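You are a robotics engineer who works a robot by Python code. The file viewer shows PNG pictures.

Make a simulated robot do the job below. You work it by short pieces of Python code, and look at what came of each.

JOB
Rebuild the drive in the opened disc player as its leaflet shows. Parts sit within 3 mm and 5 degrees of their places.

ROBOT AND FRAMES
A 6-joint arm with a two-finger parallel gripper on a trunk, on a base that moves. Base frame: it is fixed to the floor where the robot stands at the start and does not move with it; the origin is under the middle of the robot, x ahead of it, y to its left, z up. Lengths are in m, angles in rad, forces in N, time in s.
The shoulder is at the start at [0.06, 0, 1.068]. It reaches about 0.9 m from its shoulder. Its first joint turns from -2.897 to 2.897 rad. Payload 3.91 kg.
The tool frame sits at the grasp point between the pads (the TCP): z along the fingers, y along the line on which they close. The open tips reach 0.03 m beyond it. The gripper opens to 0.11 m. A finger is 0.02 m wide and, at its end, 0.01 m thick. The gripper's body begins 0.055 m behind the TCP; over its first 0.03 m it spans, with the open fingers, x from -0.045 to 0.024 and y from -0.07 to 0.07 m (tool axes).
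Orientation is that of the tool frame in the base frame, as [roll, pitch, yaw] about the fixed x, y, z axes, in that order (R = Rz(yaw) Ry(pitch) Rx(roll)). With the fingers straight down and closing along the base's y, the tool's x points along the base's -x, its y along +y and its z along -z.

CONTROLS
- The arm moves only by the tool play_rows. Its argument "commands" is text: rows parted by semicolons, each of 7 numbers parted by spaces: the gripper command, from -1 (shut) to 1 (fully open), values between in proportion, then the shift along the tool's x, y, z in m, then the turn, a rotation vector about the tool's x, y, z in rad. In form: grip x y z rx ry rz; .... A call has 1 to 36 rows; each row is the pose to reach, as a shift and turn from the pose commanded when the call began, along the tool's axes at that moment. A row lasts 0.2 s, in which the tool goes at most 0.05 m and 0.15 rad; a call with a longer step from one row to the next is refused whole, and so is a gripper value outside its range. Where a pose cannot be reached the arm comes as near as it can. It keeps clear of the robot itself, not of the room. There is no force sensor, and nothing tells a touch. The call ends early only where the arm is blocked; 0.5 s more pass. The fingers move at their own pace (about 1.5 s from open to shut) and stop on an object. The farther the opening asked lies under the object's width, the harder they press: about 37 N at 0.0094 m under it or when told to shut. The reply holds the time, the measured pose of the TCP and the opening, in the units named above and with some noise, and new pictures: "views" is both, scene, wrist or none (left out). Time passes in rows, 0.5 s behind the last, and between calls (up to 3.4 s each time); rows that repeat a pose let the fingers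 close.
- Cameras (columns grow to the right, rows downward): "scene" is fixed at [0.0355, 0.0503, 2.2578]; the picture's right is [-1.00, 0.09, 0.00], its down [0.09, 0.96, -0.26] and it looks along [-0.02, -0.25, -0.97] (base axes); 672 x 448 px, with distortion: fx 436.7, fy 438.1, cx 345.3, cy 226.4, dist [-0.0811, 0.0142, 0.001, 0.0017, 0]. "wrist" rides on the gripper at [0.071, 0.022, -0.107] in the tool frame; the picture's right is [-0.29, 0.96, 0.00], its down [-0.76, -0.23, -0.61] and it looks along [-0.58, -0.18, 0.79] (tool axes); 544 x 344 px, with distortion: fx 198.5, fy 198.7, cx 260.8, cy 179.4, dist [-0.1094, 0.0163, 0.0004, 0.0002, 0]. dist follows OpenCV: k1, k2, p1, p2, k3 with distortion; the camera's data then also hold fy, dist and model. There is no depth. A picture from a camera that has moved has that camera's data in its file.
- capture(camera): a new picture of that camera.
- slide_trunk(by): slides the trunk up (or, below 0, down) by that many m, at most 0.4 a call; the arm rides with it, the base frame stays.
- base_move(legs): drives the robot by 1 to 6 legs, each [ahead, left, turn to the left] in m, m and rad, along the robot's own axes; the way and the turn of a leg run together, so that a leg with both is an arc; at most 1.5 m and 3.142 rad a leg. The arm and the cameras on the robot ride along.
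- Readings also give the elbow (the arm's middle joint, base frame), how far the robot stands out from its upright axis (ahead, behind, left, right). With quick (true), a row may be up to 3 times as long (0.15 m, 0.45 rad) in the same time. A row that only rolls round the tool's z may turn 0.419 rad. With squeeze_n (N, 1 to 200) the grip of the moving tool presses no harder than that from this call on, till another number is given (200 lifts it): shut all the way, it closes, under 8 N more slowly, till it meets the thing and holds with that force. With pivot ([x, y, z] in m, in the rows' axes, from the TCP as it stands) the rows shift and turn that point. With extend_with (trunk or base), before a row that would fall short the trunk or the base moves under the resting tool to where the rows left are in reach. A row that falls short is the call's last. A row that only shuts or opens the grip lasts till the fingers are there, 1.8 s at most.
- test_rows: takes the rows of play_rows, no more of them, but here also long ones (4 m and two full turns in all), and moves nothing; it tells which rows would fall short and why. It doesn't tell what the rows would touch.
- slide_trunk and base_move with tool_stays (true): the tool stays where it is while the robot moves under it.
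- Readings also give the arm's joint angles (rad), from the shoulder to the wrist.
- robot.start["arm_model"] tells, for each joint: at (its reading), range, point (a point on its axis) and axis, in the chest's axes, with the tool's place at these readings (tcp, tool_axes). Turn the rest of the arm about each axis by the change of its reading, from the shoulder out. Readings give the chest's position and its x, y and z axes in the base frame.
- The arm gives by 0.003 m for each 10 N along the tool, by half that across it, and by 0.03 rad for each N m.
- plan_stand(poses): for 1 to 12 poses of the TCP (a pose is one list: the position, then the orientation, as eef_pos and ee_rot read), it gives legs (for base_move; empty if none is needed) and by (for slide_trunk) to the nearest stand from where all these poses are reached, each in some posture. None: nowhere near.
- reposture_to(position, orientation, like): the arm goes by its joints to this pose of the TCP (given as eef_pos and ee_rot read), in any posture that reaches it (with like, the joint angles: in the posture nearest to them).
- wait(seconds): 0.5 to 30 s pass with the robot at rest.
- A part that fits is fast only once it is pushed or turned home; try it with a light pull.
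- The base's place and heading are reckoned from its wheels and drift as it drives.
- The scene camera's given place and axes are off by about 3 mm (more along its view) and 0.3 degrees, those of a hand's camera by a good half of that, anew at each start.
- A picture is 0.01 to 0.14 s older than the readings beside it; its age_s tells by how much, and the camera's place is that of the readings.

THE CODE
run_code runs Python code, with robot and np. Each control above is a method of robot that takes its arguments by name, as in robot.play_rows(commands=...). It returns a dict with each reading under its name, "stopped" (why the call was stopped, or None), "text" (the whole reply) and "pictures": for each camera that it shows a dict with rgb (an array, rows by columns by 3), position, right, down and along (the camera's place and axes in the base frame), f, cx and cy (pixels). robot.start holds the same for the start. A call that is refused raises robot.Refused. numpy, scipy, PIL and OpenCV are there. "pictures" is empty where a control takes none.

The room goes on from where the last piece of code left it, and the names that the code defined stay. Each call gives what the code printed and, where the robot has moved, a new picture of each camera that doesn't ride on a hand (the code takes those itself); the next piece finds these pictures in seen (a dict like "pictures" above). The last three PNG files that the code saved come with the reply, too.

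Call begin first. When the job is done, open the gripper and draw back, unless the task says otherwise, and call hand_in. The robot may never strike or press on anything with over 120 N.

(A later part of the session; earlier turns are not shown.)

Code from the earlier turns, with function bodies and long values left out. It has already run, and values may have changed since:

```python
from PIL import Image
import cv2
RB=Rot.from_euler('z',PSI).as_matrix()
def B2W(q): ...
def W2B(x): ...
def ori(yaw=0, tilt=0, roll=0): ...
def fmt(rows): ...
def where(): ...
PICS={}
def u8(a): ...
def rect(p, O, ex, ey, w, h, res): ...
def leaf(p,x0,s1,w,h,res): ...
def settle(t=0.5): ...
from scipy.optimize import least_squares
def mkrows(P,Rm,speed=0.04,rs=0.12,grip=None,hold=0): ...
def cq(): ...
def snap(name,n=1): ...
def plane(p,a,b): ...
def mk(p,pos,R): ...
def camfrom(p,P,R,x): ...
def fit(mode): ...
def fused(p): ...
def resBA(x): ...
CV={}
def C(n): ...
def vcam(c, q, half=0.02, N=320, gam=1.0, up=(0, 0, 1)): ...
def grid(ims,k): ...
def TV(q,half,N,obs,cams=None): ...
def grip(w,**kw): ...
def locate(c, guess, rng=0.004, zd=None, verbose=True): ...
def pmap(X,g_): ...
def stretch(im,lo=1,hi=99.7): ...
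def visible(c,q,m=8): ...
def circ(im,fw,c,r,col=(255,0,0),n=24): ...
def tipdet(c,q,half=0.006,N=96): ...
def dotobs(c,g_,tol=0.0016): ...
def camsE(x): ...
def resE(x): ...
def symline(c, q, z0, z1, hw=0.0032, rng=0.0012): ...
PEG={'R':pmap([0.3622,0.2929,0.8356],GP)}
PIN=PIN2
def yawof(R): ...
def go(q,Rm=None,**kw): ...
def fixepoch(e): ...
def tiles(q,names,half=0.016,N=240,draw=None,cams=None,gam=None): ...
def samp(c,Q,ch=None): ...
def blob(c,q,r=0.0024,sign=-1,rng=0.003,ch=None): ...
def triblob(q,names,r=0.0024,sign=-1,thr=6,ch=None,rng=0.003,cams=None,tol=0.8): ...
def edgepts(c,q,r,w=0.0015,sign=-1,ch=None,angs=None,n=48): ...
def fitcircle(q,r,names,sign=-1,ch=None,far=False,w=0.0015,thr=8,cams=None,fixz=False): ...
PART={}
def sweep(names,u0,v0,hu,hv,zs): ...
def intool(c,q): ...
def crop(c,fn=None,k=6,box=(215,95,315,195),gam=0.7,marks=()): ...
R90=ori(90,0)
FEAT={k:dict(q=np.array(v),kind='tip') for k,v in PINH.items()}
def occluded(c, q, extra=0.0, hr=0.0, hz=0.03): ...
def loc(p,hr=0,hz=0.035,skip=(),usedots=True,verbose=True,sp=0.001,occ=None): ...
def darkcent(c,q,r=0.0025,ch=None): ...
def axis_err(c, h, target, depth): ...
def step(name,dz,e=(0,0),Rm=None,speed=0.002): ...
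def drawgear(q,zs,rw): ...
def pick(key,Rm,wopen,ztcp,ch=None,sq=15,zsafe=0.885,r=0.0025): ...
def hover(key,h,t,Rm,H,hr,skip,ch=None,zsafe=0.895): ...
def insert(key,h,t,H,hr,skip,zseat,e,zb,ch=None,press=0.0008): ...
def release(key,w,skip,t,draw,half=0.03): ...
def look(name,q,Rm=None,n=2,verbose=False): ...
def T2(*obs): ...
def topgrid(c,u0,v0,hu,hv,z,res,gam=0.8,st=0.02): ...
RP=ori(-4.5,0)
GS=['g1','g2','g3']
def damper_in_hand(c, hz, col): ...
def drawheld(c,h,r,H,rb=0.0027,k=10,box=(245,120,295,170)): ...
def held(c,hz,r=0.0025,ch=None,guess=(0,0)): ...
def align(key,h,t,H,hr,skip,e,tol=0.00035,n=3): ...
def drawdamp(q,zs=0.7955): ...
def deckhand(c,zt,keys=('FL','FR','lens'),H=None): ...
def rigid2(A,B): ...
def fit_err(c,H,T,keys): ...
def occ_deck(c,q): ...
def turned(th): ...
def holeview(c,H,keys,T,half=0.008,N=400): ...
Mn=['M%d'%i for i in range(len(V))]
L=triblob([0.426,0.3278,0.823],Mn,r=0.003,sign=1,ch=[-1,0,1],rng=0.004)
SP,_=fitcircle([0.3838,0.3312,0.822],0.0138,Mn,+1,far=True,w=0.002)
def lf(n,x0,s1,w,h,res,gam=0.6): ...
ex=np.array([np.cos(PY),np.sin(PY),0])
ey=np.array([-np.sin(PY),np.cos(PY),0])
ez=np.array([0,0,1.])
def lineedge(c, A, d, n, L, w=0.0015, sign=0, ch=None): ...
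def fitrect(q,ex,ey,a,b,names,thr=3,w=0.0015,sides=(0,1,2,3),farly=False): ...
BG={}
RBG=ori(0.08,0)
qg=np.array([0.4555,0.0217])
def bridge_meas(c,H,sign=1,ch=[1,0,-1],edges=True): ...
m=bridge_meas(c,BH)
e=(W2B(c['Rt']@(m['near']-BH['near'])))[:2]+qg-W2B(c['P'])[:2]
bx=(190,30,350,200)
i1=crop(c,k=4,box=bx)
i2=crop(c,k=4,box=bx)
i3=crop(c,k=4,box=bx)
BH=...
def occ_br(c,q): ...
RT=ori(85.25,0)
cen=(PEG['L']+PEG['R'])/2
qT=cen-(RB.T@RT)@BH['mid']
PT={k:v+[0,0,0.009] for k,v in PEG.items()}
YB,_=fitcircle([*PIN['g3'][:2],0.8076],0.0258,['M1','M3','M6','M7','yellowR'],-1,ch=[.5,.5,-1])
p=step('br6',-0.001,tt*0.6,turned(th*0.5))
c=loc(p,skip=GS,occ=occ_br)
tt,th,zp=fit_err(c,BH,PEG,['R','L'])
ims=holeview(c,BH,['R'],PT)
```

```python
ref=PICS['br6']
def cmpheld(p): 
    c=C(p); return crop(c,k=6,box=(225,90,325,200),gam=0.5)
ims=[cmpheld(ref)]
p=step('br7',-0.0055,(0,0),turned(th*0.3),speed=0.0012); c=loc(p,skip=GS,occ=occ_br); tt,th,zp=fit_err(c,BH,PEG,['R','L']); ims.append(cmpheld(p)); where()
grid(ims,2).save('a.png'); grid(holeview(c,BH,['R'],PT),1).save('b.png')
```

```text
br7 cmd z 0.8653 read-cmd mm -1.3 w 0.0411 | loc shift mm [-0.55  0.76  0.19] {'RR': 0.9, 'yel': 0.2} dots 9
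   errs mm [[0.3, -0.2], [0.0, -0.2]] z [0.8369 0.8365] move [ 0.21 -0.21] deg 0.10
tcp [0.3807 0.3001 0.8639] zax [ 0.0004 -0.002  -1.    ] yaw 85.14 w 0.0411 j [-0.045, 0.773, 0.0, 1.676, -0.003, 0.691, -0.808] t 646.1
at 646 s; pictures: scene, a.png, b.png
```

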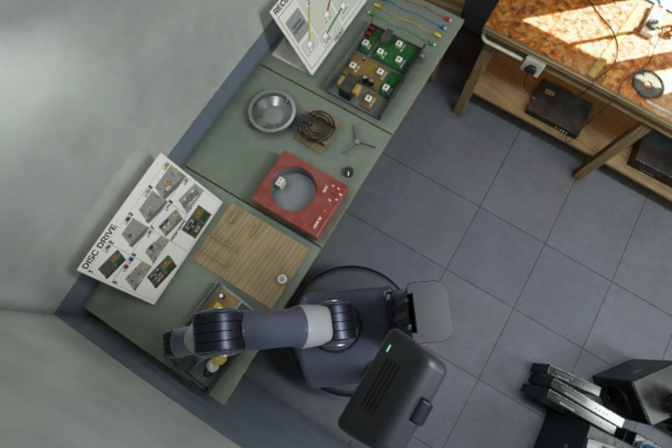

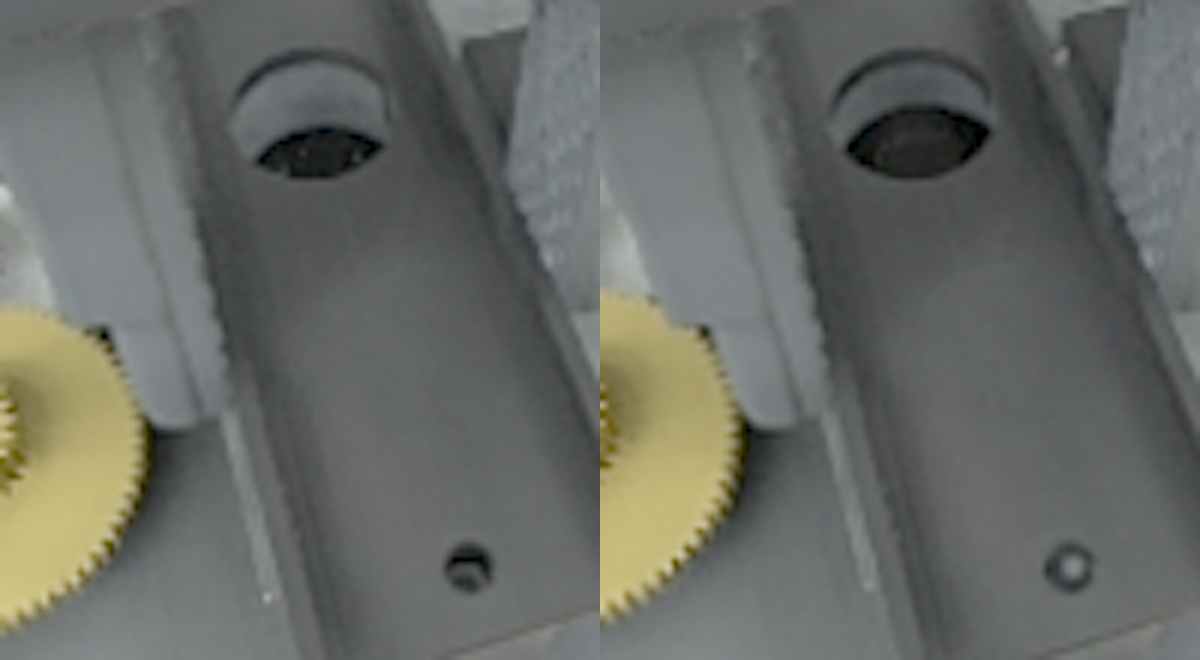

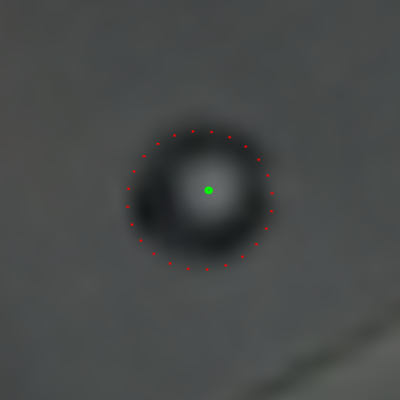

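```python
p=step('br8',-0.004,speed=0.0012); c=loc(p,skip=GS,occ=occ_br); tt,th,zp=fit_err(c,BH,PEG,['R','L']); ims=[cmpheld(p)]
p=step('br9',-0.002,speed=0.001); c=loc(p,skip=GS,occ=occ_br); tt,th,zp=fit_err(c,BH,PEG,['R','L']); ims.append(cmpheld(p)); where()
print(grip(0.050)); go(cq()+[0,0,0.014],speed=0.004,log=False); go(cq()+[0,0,0.02],log=False); grip(0.11,squeeze_n=200)
V=[([0.385,0.33,0.89],85,0),([0.385,0.28,0.90],85,25),([0.385,0.33,0.89],135,0),([0.37,0.33,0.89],176,0),([0.385,0.32,0.89],45,0),([0.40,0.33,0.89],-4.8,0),([0.38,0.33,0.90],-4.8,20),([0.39,0.29,0.89],-50,0)]
On=['O%d'%i for i in range(len(V))]
for n,(q,yaw,tilt) in zip(On,V): CV[n]=loc(look(n,q,ori(yaw,tilt),2),skip=GS+['FL','FR'])
go([0.37,0.28,0.905],ori(0,0))
grid(ims,2).save('a.png')
grid(tiles([0.385,0.33,0.82],['O0','O1','O2','O3','O5','O6'],0.09,560,gam=0.6),3).save('b.png')
```

```text
br8 cmd z 0.8613 read-cmd mm 0.2 w 0.0411 | loc shift mm [-0.55  0.21  0.04] {'RR': 0.1, 'yel': 0.2} dots 9
   errs mm [[0.1, 0.3], [-0.3, 0.3]] z [0.8332 0.833 ] move [-0.01  0.29] deg 0.16
br9 cmd z 0.8593 read-cmd mm 2.3 w 0.0411 | loc shift mm [-0.39  0.48  0.65] {'RR': 0.3, 'yel': 0.2} dots 7
   errs mm [[0.0, -0.3], [-0.5, -0.3]] z [0.8323 0.8325] move [-0.13 -0.28] deg 0.21
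tcp [0.3813 0.2999 0.8616] zax [ 0.0028  0.0028 -1.    ] yaw 85.02 w 0.0411 j [-0.044, 0.782, 0.0, 1.679, -0.002, 0.677, -0.81] t 649.1
0.05
loc shift mm [-0.45  0.27  0.2 ] {'RR': 5.9, 'RL': 0.6, 'yel': 0.3} dots 0
loc shift mm [-0.21  0.11 -0.11] {'RR': 0.1, 'RL': 0.4, 'yel': 0.1} dots 0
loc shift mm [-0.3   0.28 -0.34] {'RR': 0.3, 'RL': 0.4} dots 11
loc shift mm [-0.35  0.24 -0.17] {'RR': 0.2, 'RL': 0.4, 'brass': 0.3, 'yel': 0.4} dots 20
loc shift mm [-0.24 -0.03  0.15] {'yel': 0.1} dots 10
loc shift mm [-0.64 -0.25 -0.1 ] {'RR': 2.5, 'RL': 3.5, 'brass': 0.3, 'yel': 0.1} dots 23
loc shift mm [-1.06 -0.18  0.31] {'RR': 0.7, 'RL': 0.8, 'yel': 0.3} dots 21
loc shift mm [-0.21  0.37  0.13] {'RR': 0.4, 'RL': 0.1, 'yel': 0.1} dots 19
at 676 s; pictures: scene, a.png, b.png
```

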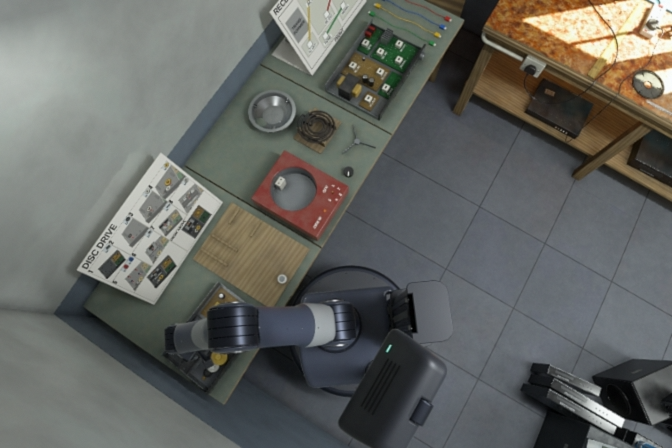

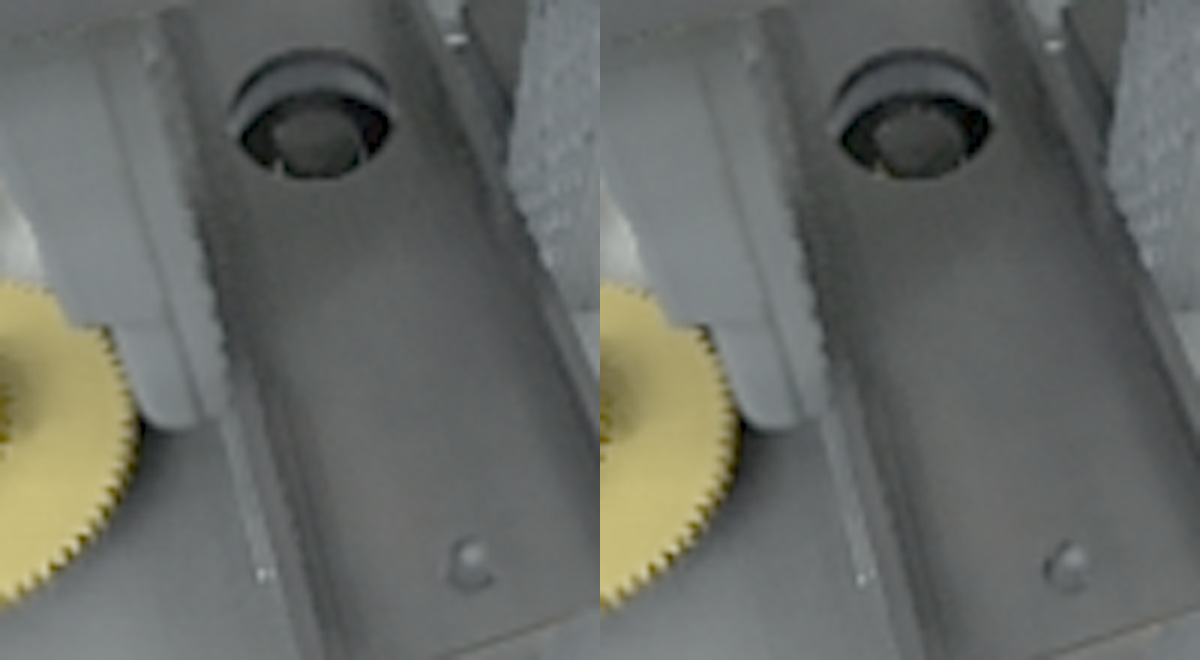

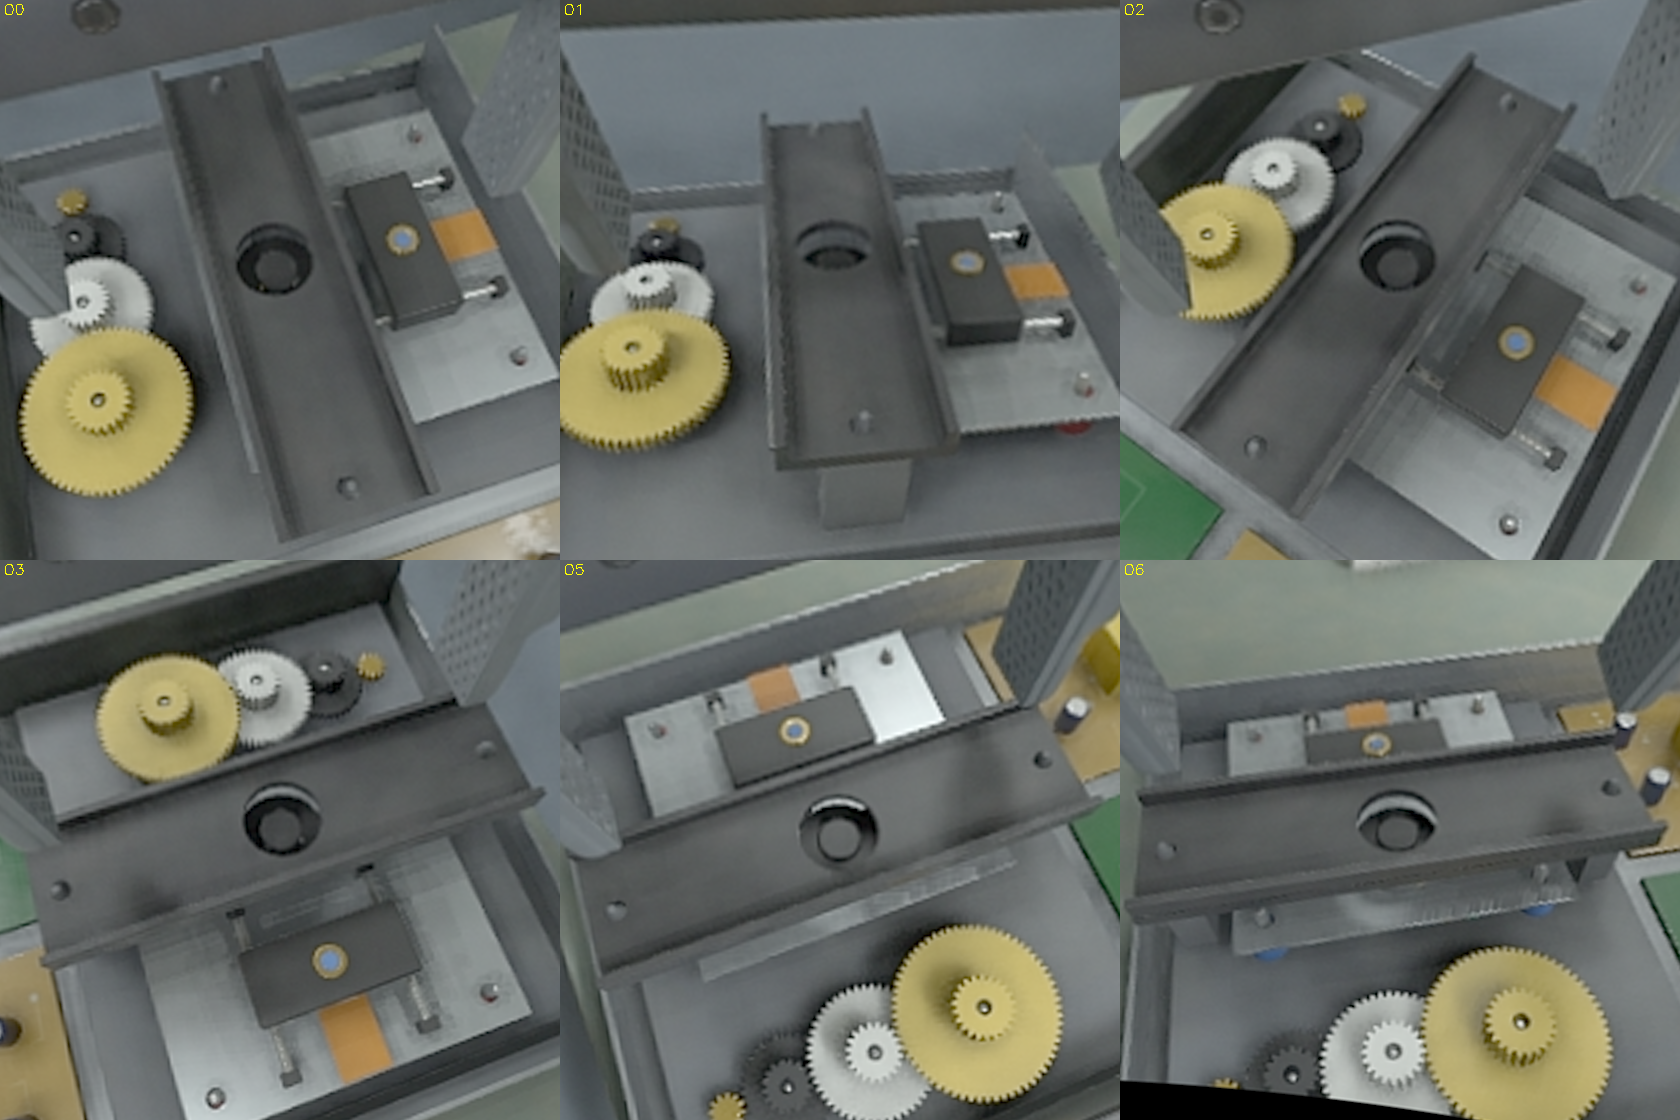

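```python
def fitrim(q,r,names,w=0.001):
    q=np.array(q)
    for it in range(3):
        O=[];Dd=[]
        for n in names:
            c=CV[n]; o=W2B(c['position']); a0=np.arctan2(q[1]-o[1],q[0]-o[0])
            P,s=edgepts(c,q,r,w,+1,None,a0+np.pi+np.linspace(-1.3,1.3,24)); P=P[s>4]; O+=[o]*len(P); Dd+=list(P-o)
            P,s=edgepts(c,q,r,w,+1,None,a0+np.linspace(-0.9,0.9,16)); P=P[s>4]; O+=[o]*len(P); Dd+=list(P-o)
        O=np.array(O);Dd=np.array(Dd)
        def f(x):
            P=O+Dd*((x[2]-O[:,2])/Dd[:,2])[:,None]; return (np.hypot(P[:,0]-x[0],P[:,1]-x[1])-x[3])*1e3
        s_=least_squares(f,[*q,r],x_scale=1e-3,loss='cauchy',f_scale=0.3); q=s_.x[:3]; r=s_.x[3]
    print('rim',s_.x,len(O),np.median(abs(s_.fun))); return q
HOLE=fitrim([0.383,0.3312,0.832],0.012,On)
q=PART['clamp']
go([0.36,0.08,0.905],ori(0,0)); 
look('Q0',[0.40,-0.004,0.85],ori(-150,0)); look('Q1',[0.335,0.03,0.84],ori(-150,0)); look('Q2',[0.335,0.03,0.86],ori(-150,25)); look('Q3',[0.335,0.03,0.85],ori(-150,45))
go([0.335,0.03,0.88],ori(-150,0))
Qn=['Q0','Q1','Q2','Q3']
for n in Qn: CV[n]=C(n)
def dr(im,fw):
    for z,r_,col in [(0.801,0.015,(255,0,0)),(0.789,0.015,(0,255,0)),(0.785,0.011,(0,0,255))]: circ(im,fw,[q[0],q[1],z],r_,col)
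grid(tiles([q[0],q[1],0.793],Qn,0.025,400,gam=0.7)+tiles([q[0],q[1],0.793],Qn,0.025,400,draw=dr,gam=0.7),4).save('a.png')
```

```text
rim [0.3832 0.3315 0.8338 0.012 ] 308 0.13816544119286434
at 691 s; pictures: scene, a.png
```

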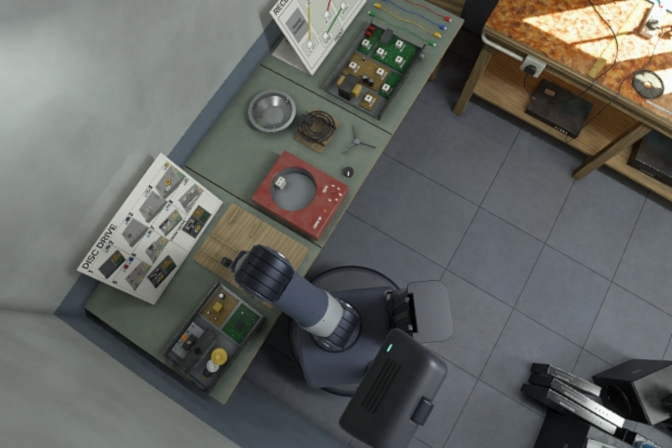

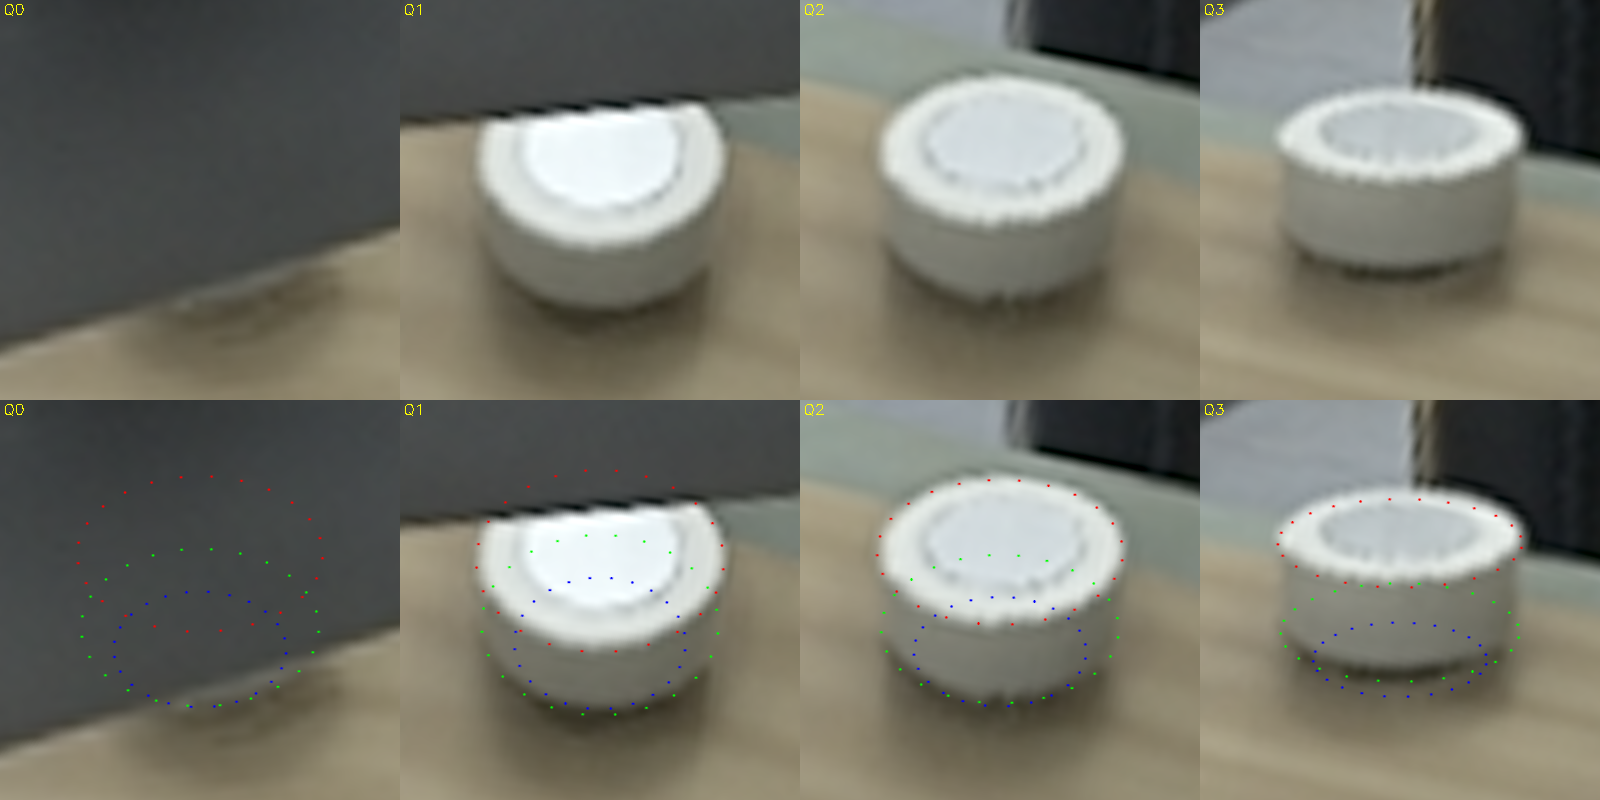

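```python
q=np.array([0.2843,-0.0043,0.8015])
go([0.32,0.0,0.88],ori(-60,0)); go([0.31,0.0,0.88],ori(60,0))
print(robot.test_rows(commands=fmt(mkrows(B2W([q[0],q[1],0.8225]),R90)))['text'])
go([q[0],q[1],0.87],R90); grip(0.042)
def clamp_meas(c,g_):
    best=None
    P,s=edgepts(c,g_,0.0099,0.002,+1); 
    x=np.array(g_[:2])
    for it in range(3):
        P,s=edgepts(c,[*x,g_[2]],0.0099,0.0018 if it==0 else 0.001,0+1); k=s>0.3*np.median(s)
        x=least_squares(lambda x:(np.hypot(*(P[k,:2]-x).T)-0.0099)*1e3,x,loss='cauchy',f_scale=0.25,x_scale=1e-3).x
    return np.r_[x,g_[2]],np.median(s)
p=look('c0',[q[0],q[1],0.838],R90); c=C(p); x,s=clamp_meas(c,q); e,_=axis_err(c,[0,0,intool(c,x)[2]],x,0); print(x,s,e*1e3); where()
assert np.linalg.norm(e)<0.002
go([*(cq()[:2]+0.7*e),0.8225],R90,speed=0.005); settle(); hz=0.8225-q[2]
def cheld(c): 
    x,s=clamp_meas(c,W2B(c['P']+c['Rt']@np.array([0,0,hz]))); return intool(c,x),round(float(s),1)
c=C(snap('c1',2)); h,s=cheld(c); print('before',h,s); i1=drawheld(c,h,0.015,0.012,0.0099,6,(215,95,315,195))
print('w',grip(0,squeeze_n=15)); c=C(snap('c2',2)); h,s=cheld(c); print('gripped',h,s); i2=drawheld(c,h,0.015,0.012,0.0099,6,(215,95,315,195))
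go(cq()+[0,0,0.008],speed=0.003,log=False); go(cq()+[0,0,0.03],speed=0.015); settle()
c=C(snap('c3',2)); h,s=cheld(c); print('lifted',h,s); i3=drawheld(c,h,0.015,0.012,0.0099,6,(215,95,315,195))
grid([i1,i2,i3],3).save('a.png')
```

```text
every row is in reach
[ 0.2852 -0.0034  0.8015] 40.806343 [1.4127 0.9541]
tcp [ 0.2829 -0.0047  0.8372] zax [-0.0016  0.     -1.    ] yaw 89.95 w 0.0424 j [0.799, 0.641, 0.0, 2.279, 0.009, 0.223, -1.749] t 702.4
before [0.     0.0004 0.021 ] 40.5
w 0.029
gripped [-0.0006 -0.0002  0.021 ] 24.5
lifted [-0.0006 -0.0002  0.021 ] 27.2
at 708 s; pictures: scene, a.png
```

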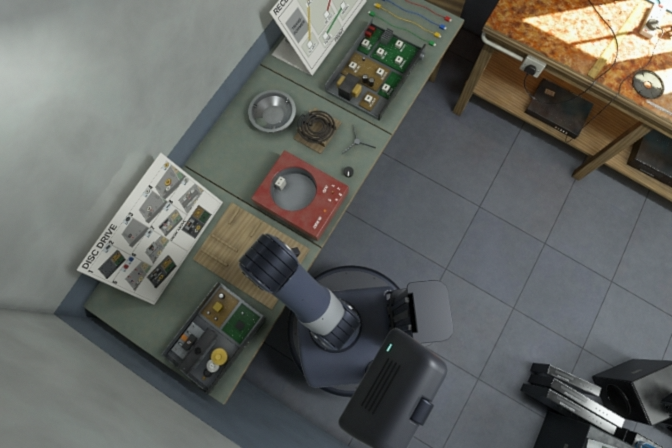

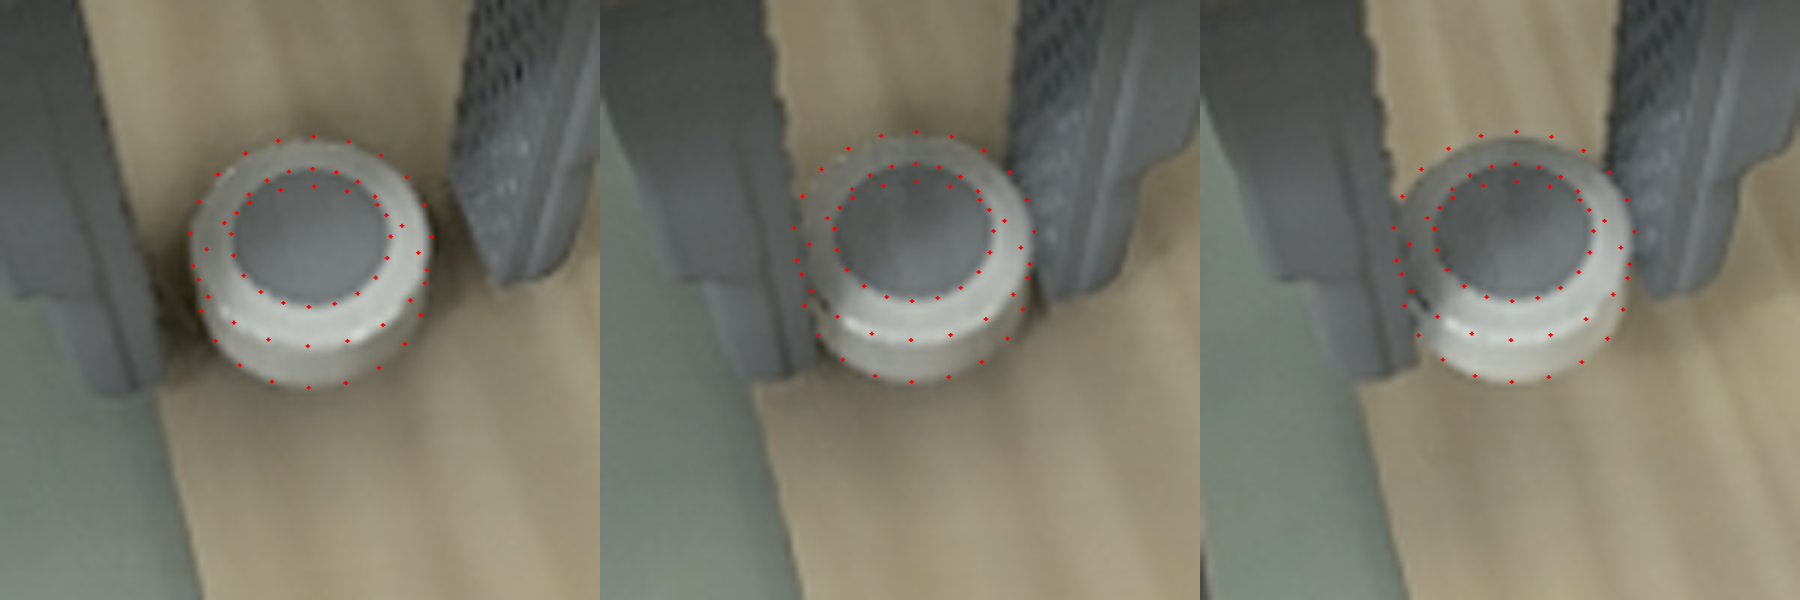

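```python
h=np.array([-0.0005,-0.0002,0.021]); t=np.array([0.3831,0.3314,0.832]); SK=GS+['FL','FR','RR','RL']
go([cq()[0],cq()[1],0.91],speed=0.02,log=False); go([0.35,0.15,0.91],ori(40,0),log=False); go([t[0],t[1],0.91],RP,log=False)
p=look('c4',[t[0],t[1],0.888],RP); c=loc(p,0.016,0.035,SK); e,zb=axis_err(c,h,t,0.0165); print(e*1e3,zb,cheld(c))
assert np.linalg.norm(e)<0.003
p=step('c5',0.8355-zb,e*0.8,speed=0.003); c=loc(p,0.016,0.035,SK); e,zb=axis_err(c,h,t,0.0165); print(e*1e3,zb,cheld(c))
a=np.arange(24)*np.pi/12
mk_=[t+0.012*np.array([np.cos(x),np.sin(x),0]) for x in a]
grid([crop(loc(PICS['c4'],0.016,0.035,SK,verbose=False),k=5,box=(190,60,340,200),marks=mk_),crop(c,k=5,box=(190,60,340,200),marks=mk_)],2).save('a.png')
```

```text
loc shift mm [ 0.16 -0.48 -0.11] {'brass': 0.5, 'yel': 0.1} dots 21
[-0.5154  0.9172] 0.849982227431498 (array([-0.0006,  0.0001,  0.021 ]), 24.0)
c5 cmd z 0.8735 read-cmd mm -1.0 w 0.0290 | loc shift mm [-0.2  -0.06  0.02] {'brass': 0.6, 'yel': 0.3} dots 24
[ 0.1628 -0.4767] 0.8357221239765522 (array([-0.0006,  0.0001,  0.021 ]), 24.8)
at 717 s; pictures: scene, a.png
```

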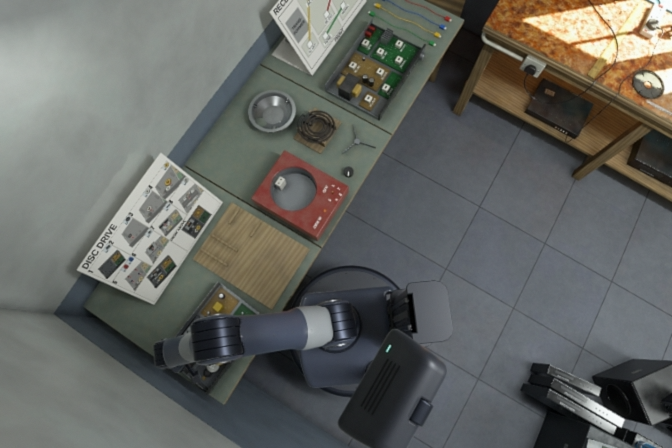

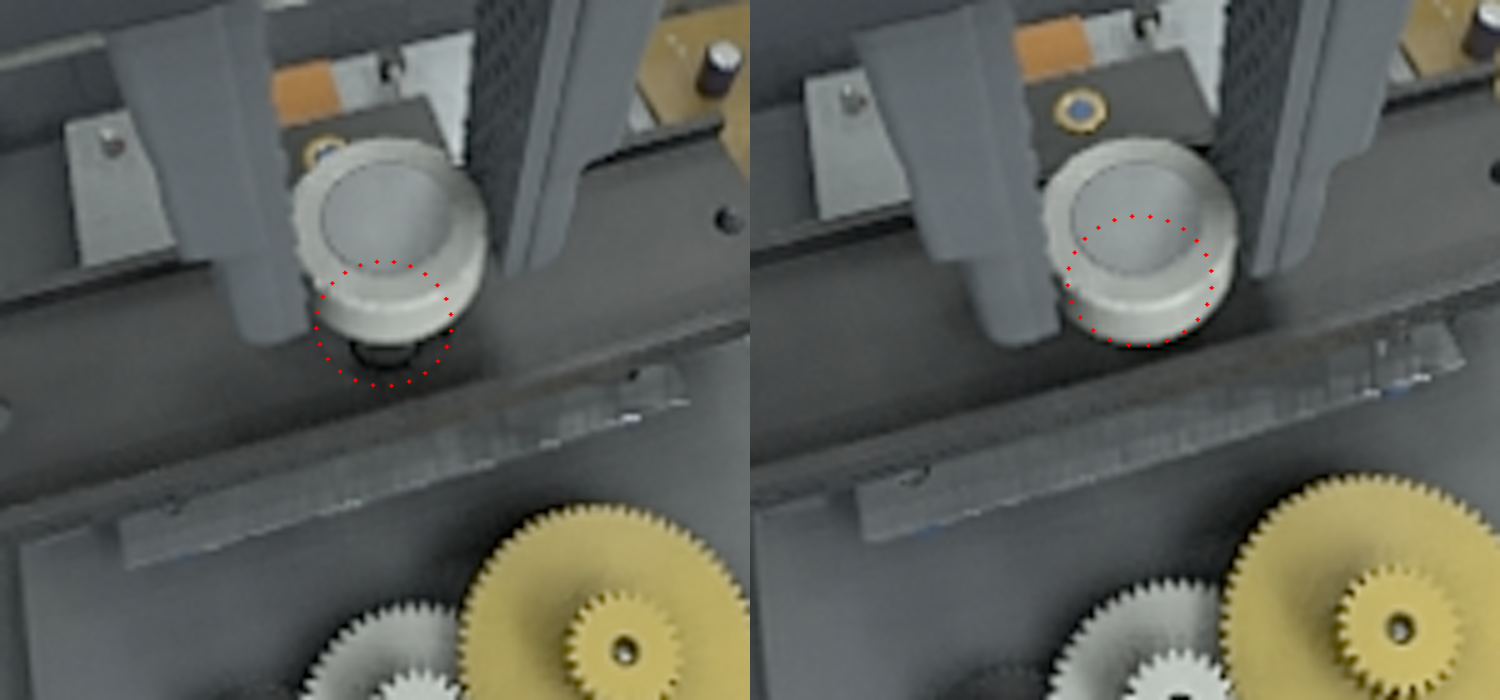

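```python
ims=[]
for i,(dz,gain) in enumerate([(-0.002,0.6),(-0.0035,0.4),(-0.002,0),(-0.0015,0)]):
    p=step('c%d'%(6+i),dz,e*gain,speed=0.0012); c=loc(p,0.016,0.035,SK); e,zb2=axis_err(c,h,t,0.0165); print('   ',e*1e3,'zb %.4f'%zb2,cheld(c)); ims.append(crop(c,k=4))
    if i<2 and zb2-(zb+dz)>0.0013: print('stall'); break
    zb=zb2
grid(ims,4).save('a.png')
```

```text
c6 cmd z 0.8715 read-cmd mm -0.8 w 0.0290 | loc shift mm [-0.15  0.07  0.12] {'brass': 0.4, 'yel': 0.2} dots 23
    [0.1745 0.0659] zb 0.8339 (array([-0.0006,  0.0001,  0.021 ]), 23.6)
c7 cmd z 0.8680 read-cmd mm -0.3 w 0.0290 | loc shift mm [-0.01 -0.3  -0.09] {'brass': 0.7, 'yel': 0.2} dots 22
    [-0.0848  0.3035] zb 0.8303 (array([-0.0006,  0.0001,  0.021 ]), 24.6)
c8 cmd z 0.8660 read-cmd mm 0.4 w 0.0290 | loc shift mm [-0.58 -0.15  0.2 ] {'brass': 0.3, 'yel': 0.3} dots 22
    [0.4267 0.0781] zb 0.8288 (array([-0.0006,  0.0001,  0.021 ]), 24.1)
c9 cmd z 0.8645 read-cmd mm 1.8 w 0.0290 | loc shift mm [-0.45 -0.27  0.78] {'brass': 0.1, 'yel': 0.3} dots 12
    [0.2229 0.1388] zb 0.8284 (array([-0.0006,  0.0001,  0.021 ]), 24.4)
at 722 s; pictures: scene, a.png
```

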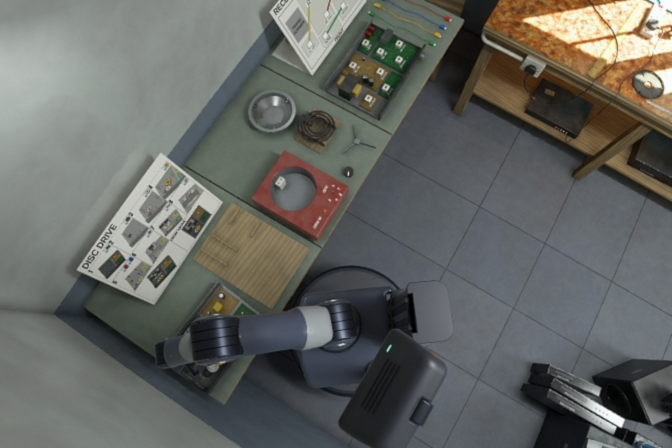

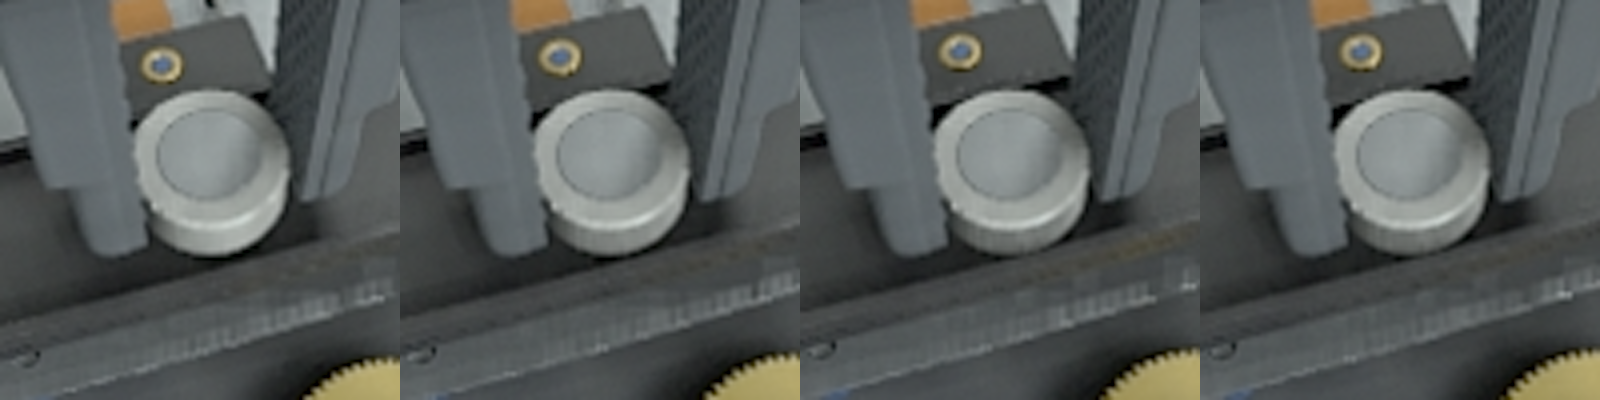

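```python
print(grip(0.040)); go(cq()+[0,0,0.016],speed=0.004,log=False); go(cq()+[0,0,0.025],log=False); grip(0.11,squeeze_n=200)
V=[([0.385,0.33,0.90],-4.8,0),([0.36,0.33,0.905],-4.8,25),([0.39,0.29,0.90],-50,0),([0.36,0.32,0.90],45,0),([0.37,0.33,0.90],85,0),([0.375,0.28,0.91],85,30),([0.37,0.33,0.90],135,0),([0.36,0.33,0.90],176,0),([0.39,0.33,0.905],176,25)]
Zn=['Z%d'%i for i in range(len(V))]
for n,(q,yaw,tilt) in zip(Zn,V): CV[n]=loc(look(n,q,ori(yaw,tilt),3),skip=SK)
go([0.38,0.28,0.93],ori(90,0)); go([0.38,0.22,0.95],ori(0,0))
print('clamper disc'); cc,_=fitcircle([0.383,0.3314,0.845],0.0099,Zn,+1)
print('clamper rim'); fitcircle(cc-[0,0,.0005],0.015,Zn,-1,far=True)
print('lens',end=' '); triblob(L,Zn,r=0.003,sign=1,ch=[-1,0,1])
print('yellow'); fitcircle(YB,0.026,['Z0','Z1','Z3','Z6','Z7'],-1,ch=[.5,.5,-1]); triblob(FEAT['yel']['q'],Zn,r=0.0026,thr=4,ch=[.5,.5,-1])
print('white'); triblob([*PIN['g2'][:2],0.8143],Zn,r=0.0026,thr=4)
print(PIN['g1'],PIN['g2'],PIN['g3'])
grid(tiles([0.38,0.33,0.82],['Z0','Z1','Z4','Z5','Z7','Z8'],0.095,600,gam=0.6),3).save('a.png')
```

```text
0.0398
loc shift mm [ 0.11 -0.01 -0.24] {'brass': 0.6, 'yel': 0.1} dots 21
loc shift mm [-0.75  0.16 -0.02] {'brass': 0.5, 'yel': 0.3} dots 23
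loc shift mm [-0.29  0.59 -0.24] {'yel': 0.2} dots 16
loc shift mm [ 0.09  0.73 -0.25] {'yel': 0.2} dots 17
loc shift mm [-0.   -0.11 -0.05] {'brass': 0.3, 'yel': 0.2} dots 0
loc shift mm [-0.51 -0.91 -0.15] {'brass': 1.0, 'yel': 0.1} dots 0
loc shift mm [-0.69 -0.15 -0.41] {'brass': 0.2, 'yel': 0.2} dots 12
loc shift mm [-0.93  0.05 -1.08] {'brass': 0.2, 'yel': 0.2} dots 24
loc shift mm [-0.58  0.11 -0.24] {'brass': 1.6, 'yel': 0.4} dots 16
clamper disc
circle [0.3828 0.3318 0.8458] r 0.0099 432 mad 0.19
clamper rim
circle [0.3828 0.3317 0.8453] r 0.0149 270 mad 0.11
lens [0.4265 0.3273 0.8228] 9 rms 0.31
yellow
circle [0.3202 0.3142 0.8082] r 0.0261 240 mad 0.20
[0.3201 0.3142 0.8185] 9 rms 0.23
white
[0.3229 0.3488 0.8142] 9 rms 0.25
[0.3251 0.3761 0.8083] [0.3228 0.3486 0.8129] [0.3199 0.3145 0.8171]
at 754 s; pictures: scene, a.png
```

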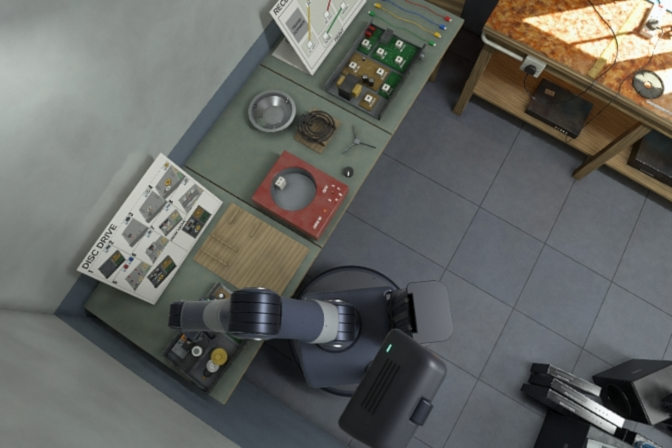

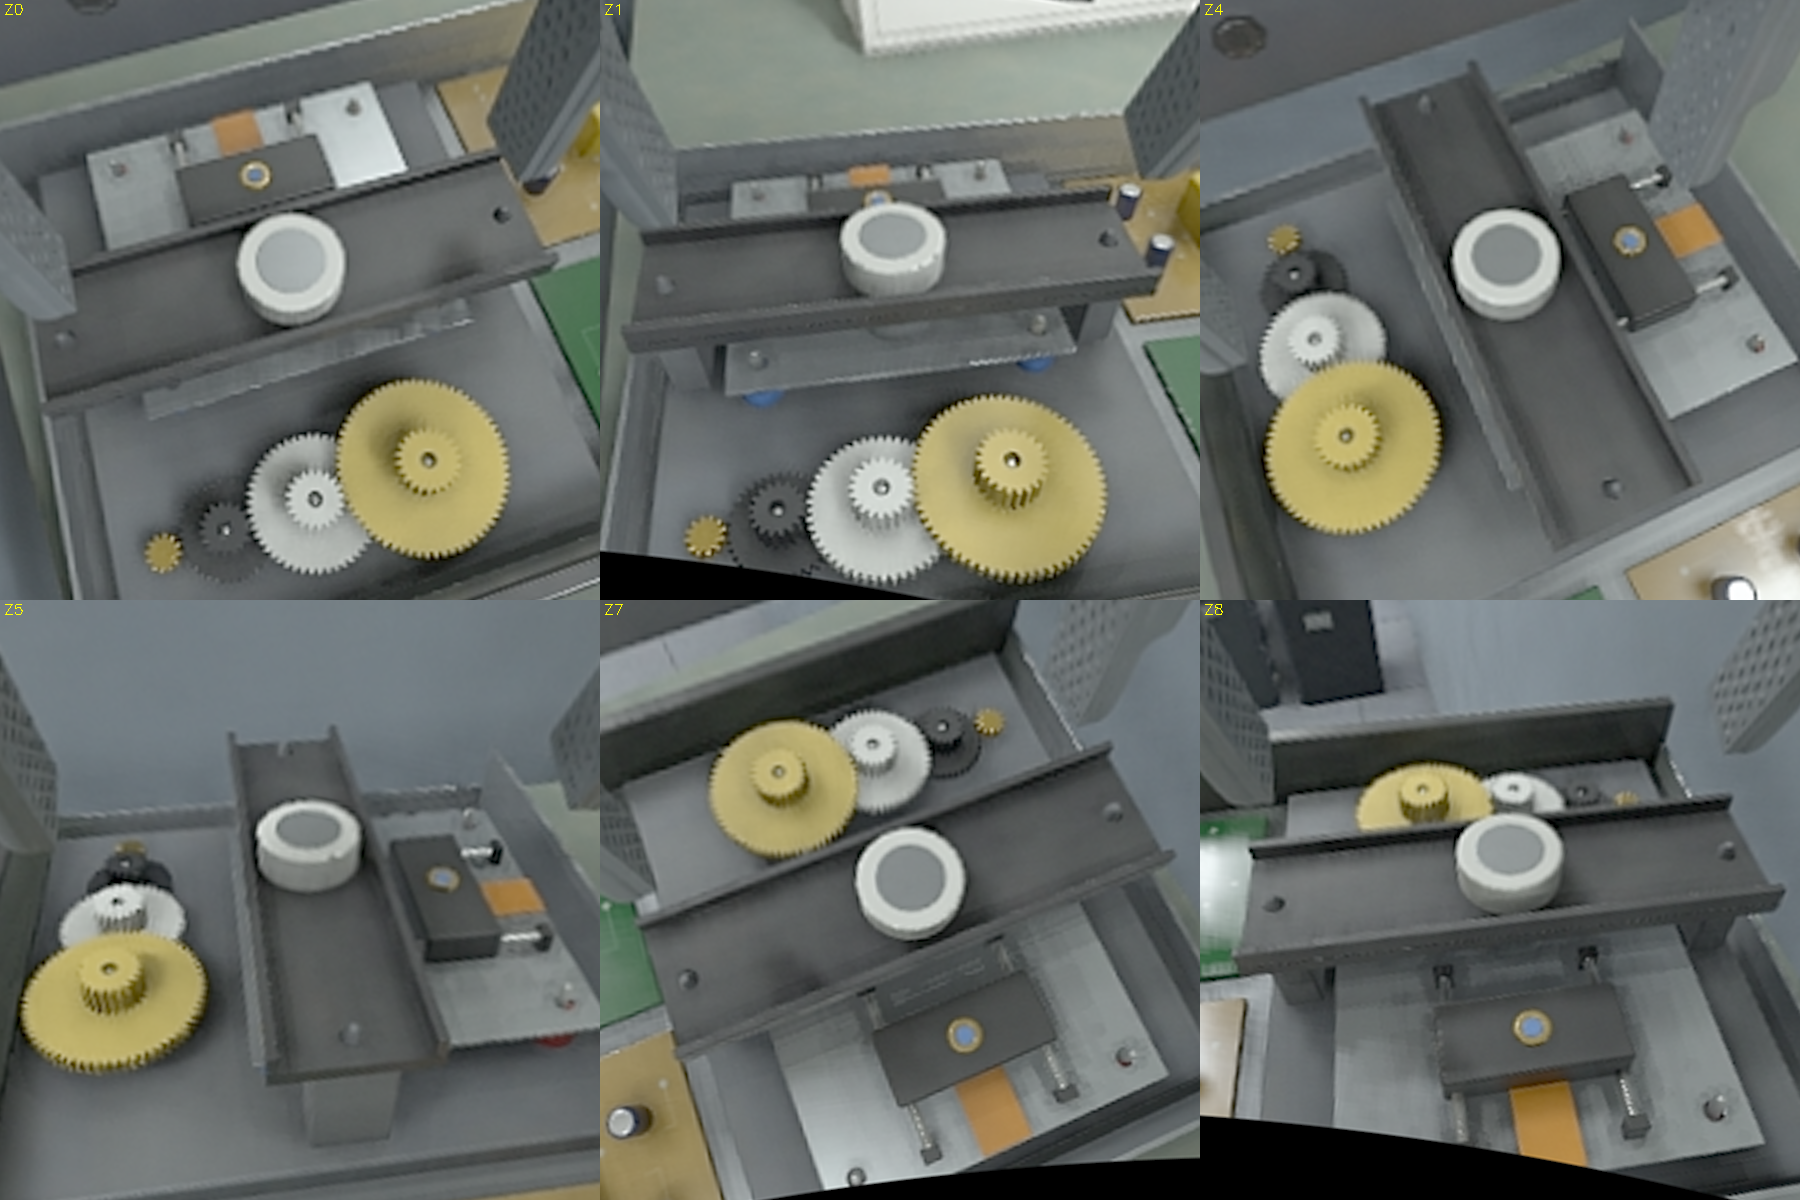

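```python
def bridge_model(cen,d,zb):
    n=np.array([-d[1],d[0],0]); pts=[]
    for s in (-1,1):
        for k in np.linspace(-.021,.021,9): pts+= [cen+d*s*0.076+n*k+ez*zb, cen+d*s*0.076+n*k+ez*(zb+0.003)]
        for k in (-.021,.021):
            for l in np.linspace(0.055,0.076,5): pts+=[cen+d*s*l+n*k+ez*(zb+0.009)]
    return np.array(pts)
def drm(P):
    def dr(im,fw):
        for x in fw(P): cv2.circle(im,(int(x[0]*16),int(x[1]*16)),14,(255,0,0),-1,cv2.LINE_AA,4)
    return dr
M0=bridge_model(np.array([0.4866,0.0217,0]),np.array([1.,0,0]),0.785); M1=bridge_model(np.array([0.383,0.3313,0]),ey,0.829)
ims=tiles([0.415,0.0217,0.79],['H2','H4'],0.03,380,draw=drm(M0),gam=0.6)+tiles([0.558,0.0217,0.79],['H13','N4'],0.03,380,draw=drm(M0),gam=0.6)
ims+=tiles([0.377,0.26,0.834],['Z5','O1','Z1','Z8'],0.03,380,draw=drm(M1),gam=0.6)+tiles([0.389,0.402,0.834],['Z5','Z6','Z1','Z8'],0.03,380,draw=drm(M1),gam=0.6)
grid(ims,4).save('a.png')
p=look('top',[0.44,0.24,0.99],RP,3); c=C(p)
im=rect(c,np.array([0.378,0.264,0.81])+ex*0.11+ey*0.16,-ey,-ex,0.32,0.23,0.0004)
lfl=leaf(PICS['TA'],0.235+160*0.00012,0.105-140*0.00012,880*0.00012,620*0.00012,0.00013)
Image.fromarray(np.hstack([u8(255*np.clip(im/255,0,1)**0.7),cv2.resize(u8(255*np.clip(lfl/255,0,1)**0.7),(800,im.shape[0]))])).save('b.png')
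go([0.36,0.0,1.06],ori(0,0)); settle(2); where()
```

```text
tcp [ 0.3578 -0.0004  1.0604] zax [ 0.003   0.0026 -1.    ] yaw -0.24 w 0.1097 j [0.745, 0.131, 0.0, 1.866, 0.002, 1.143, -0.112] t 759.6
at 760 s; pictures: scene, a.png, b.png
```

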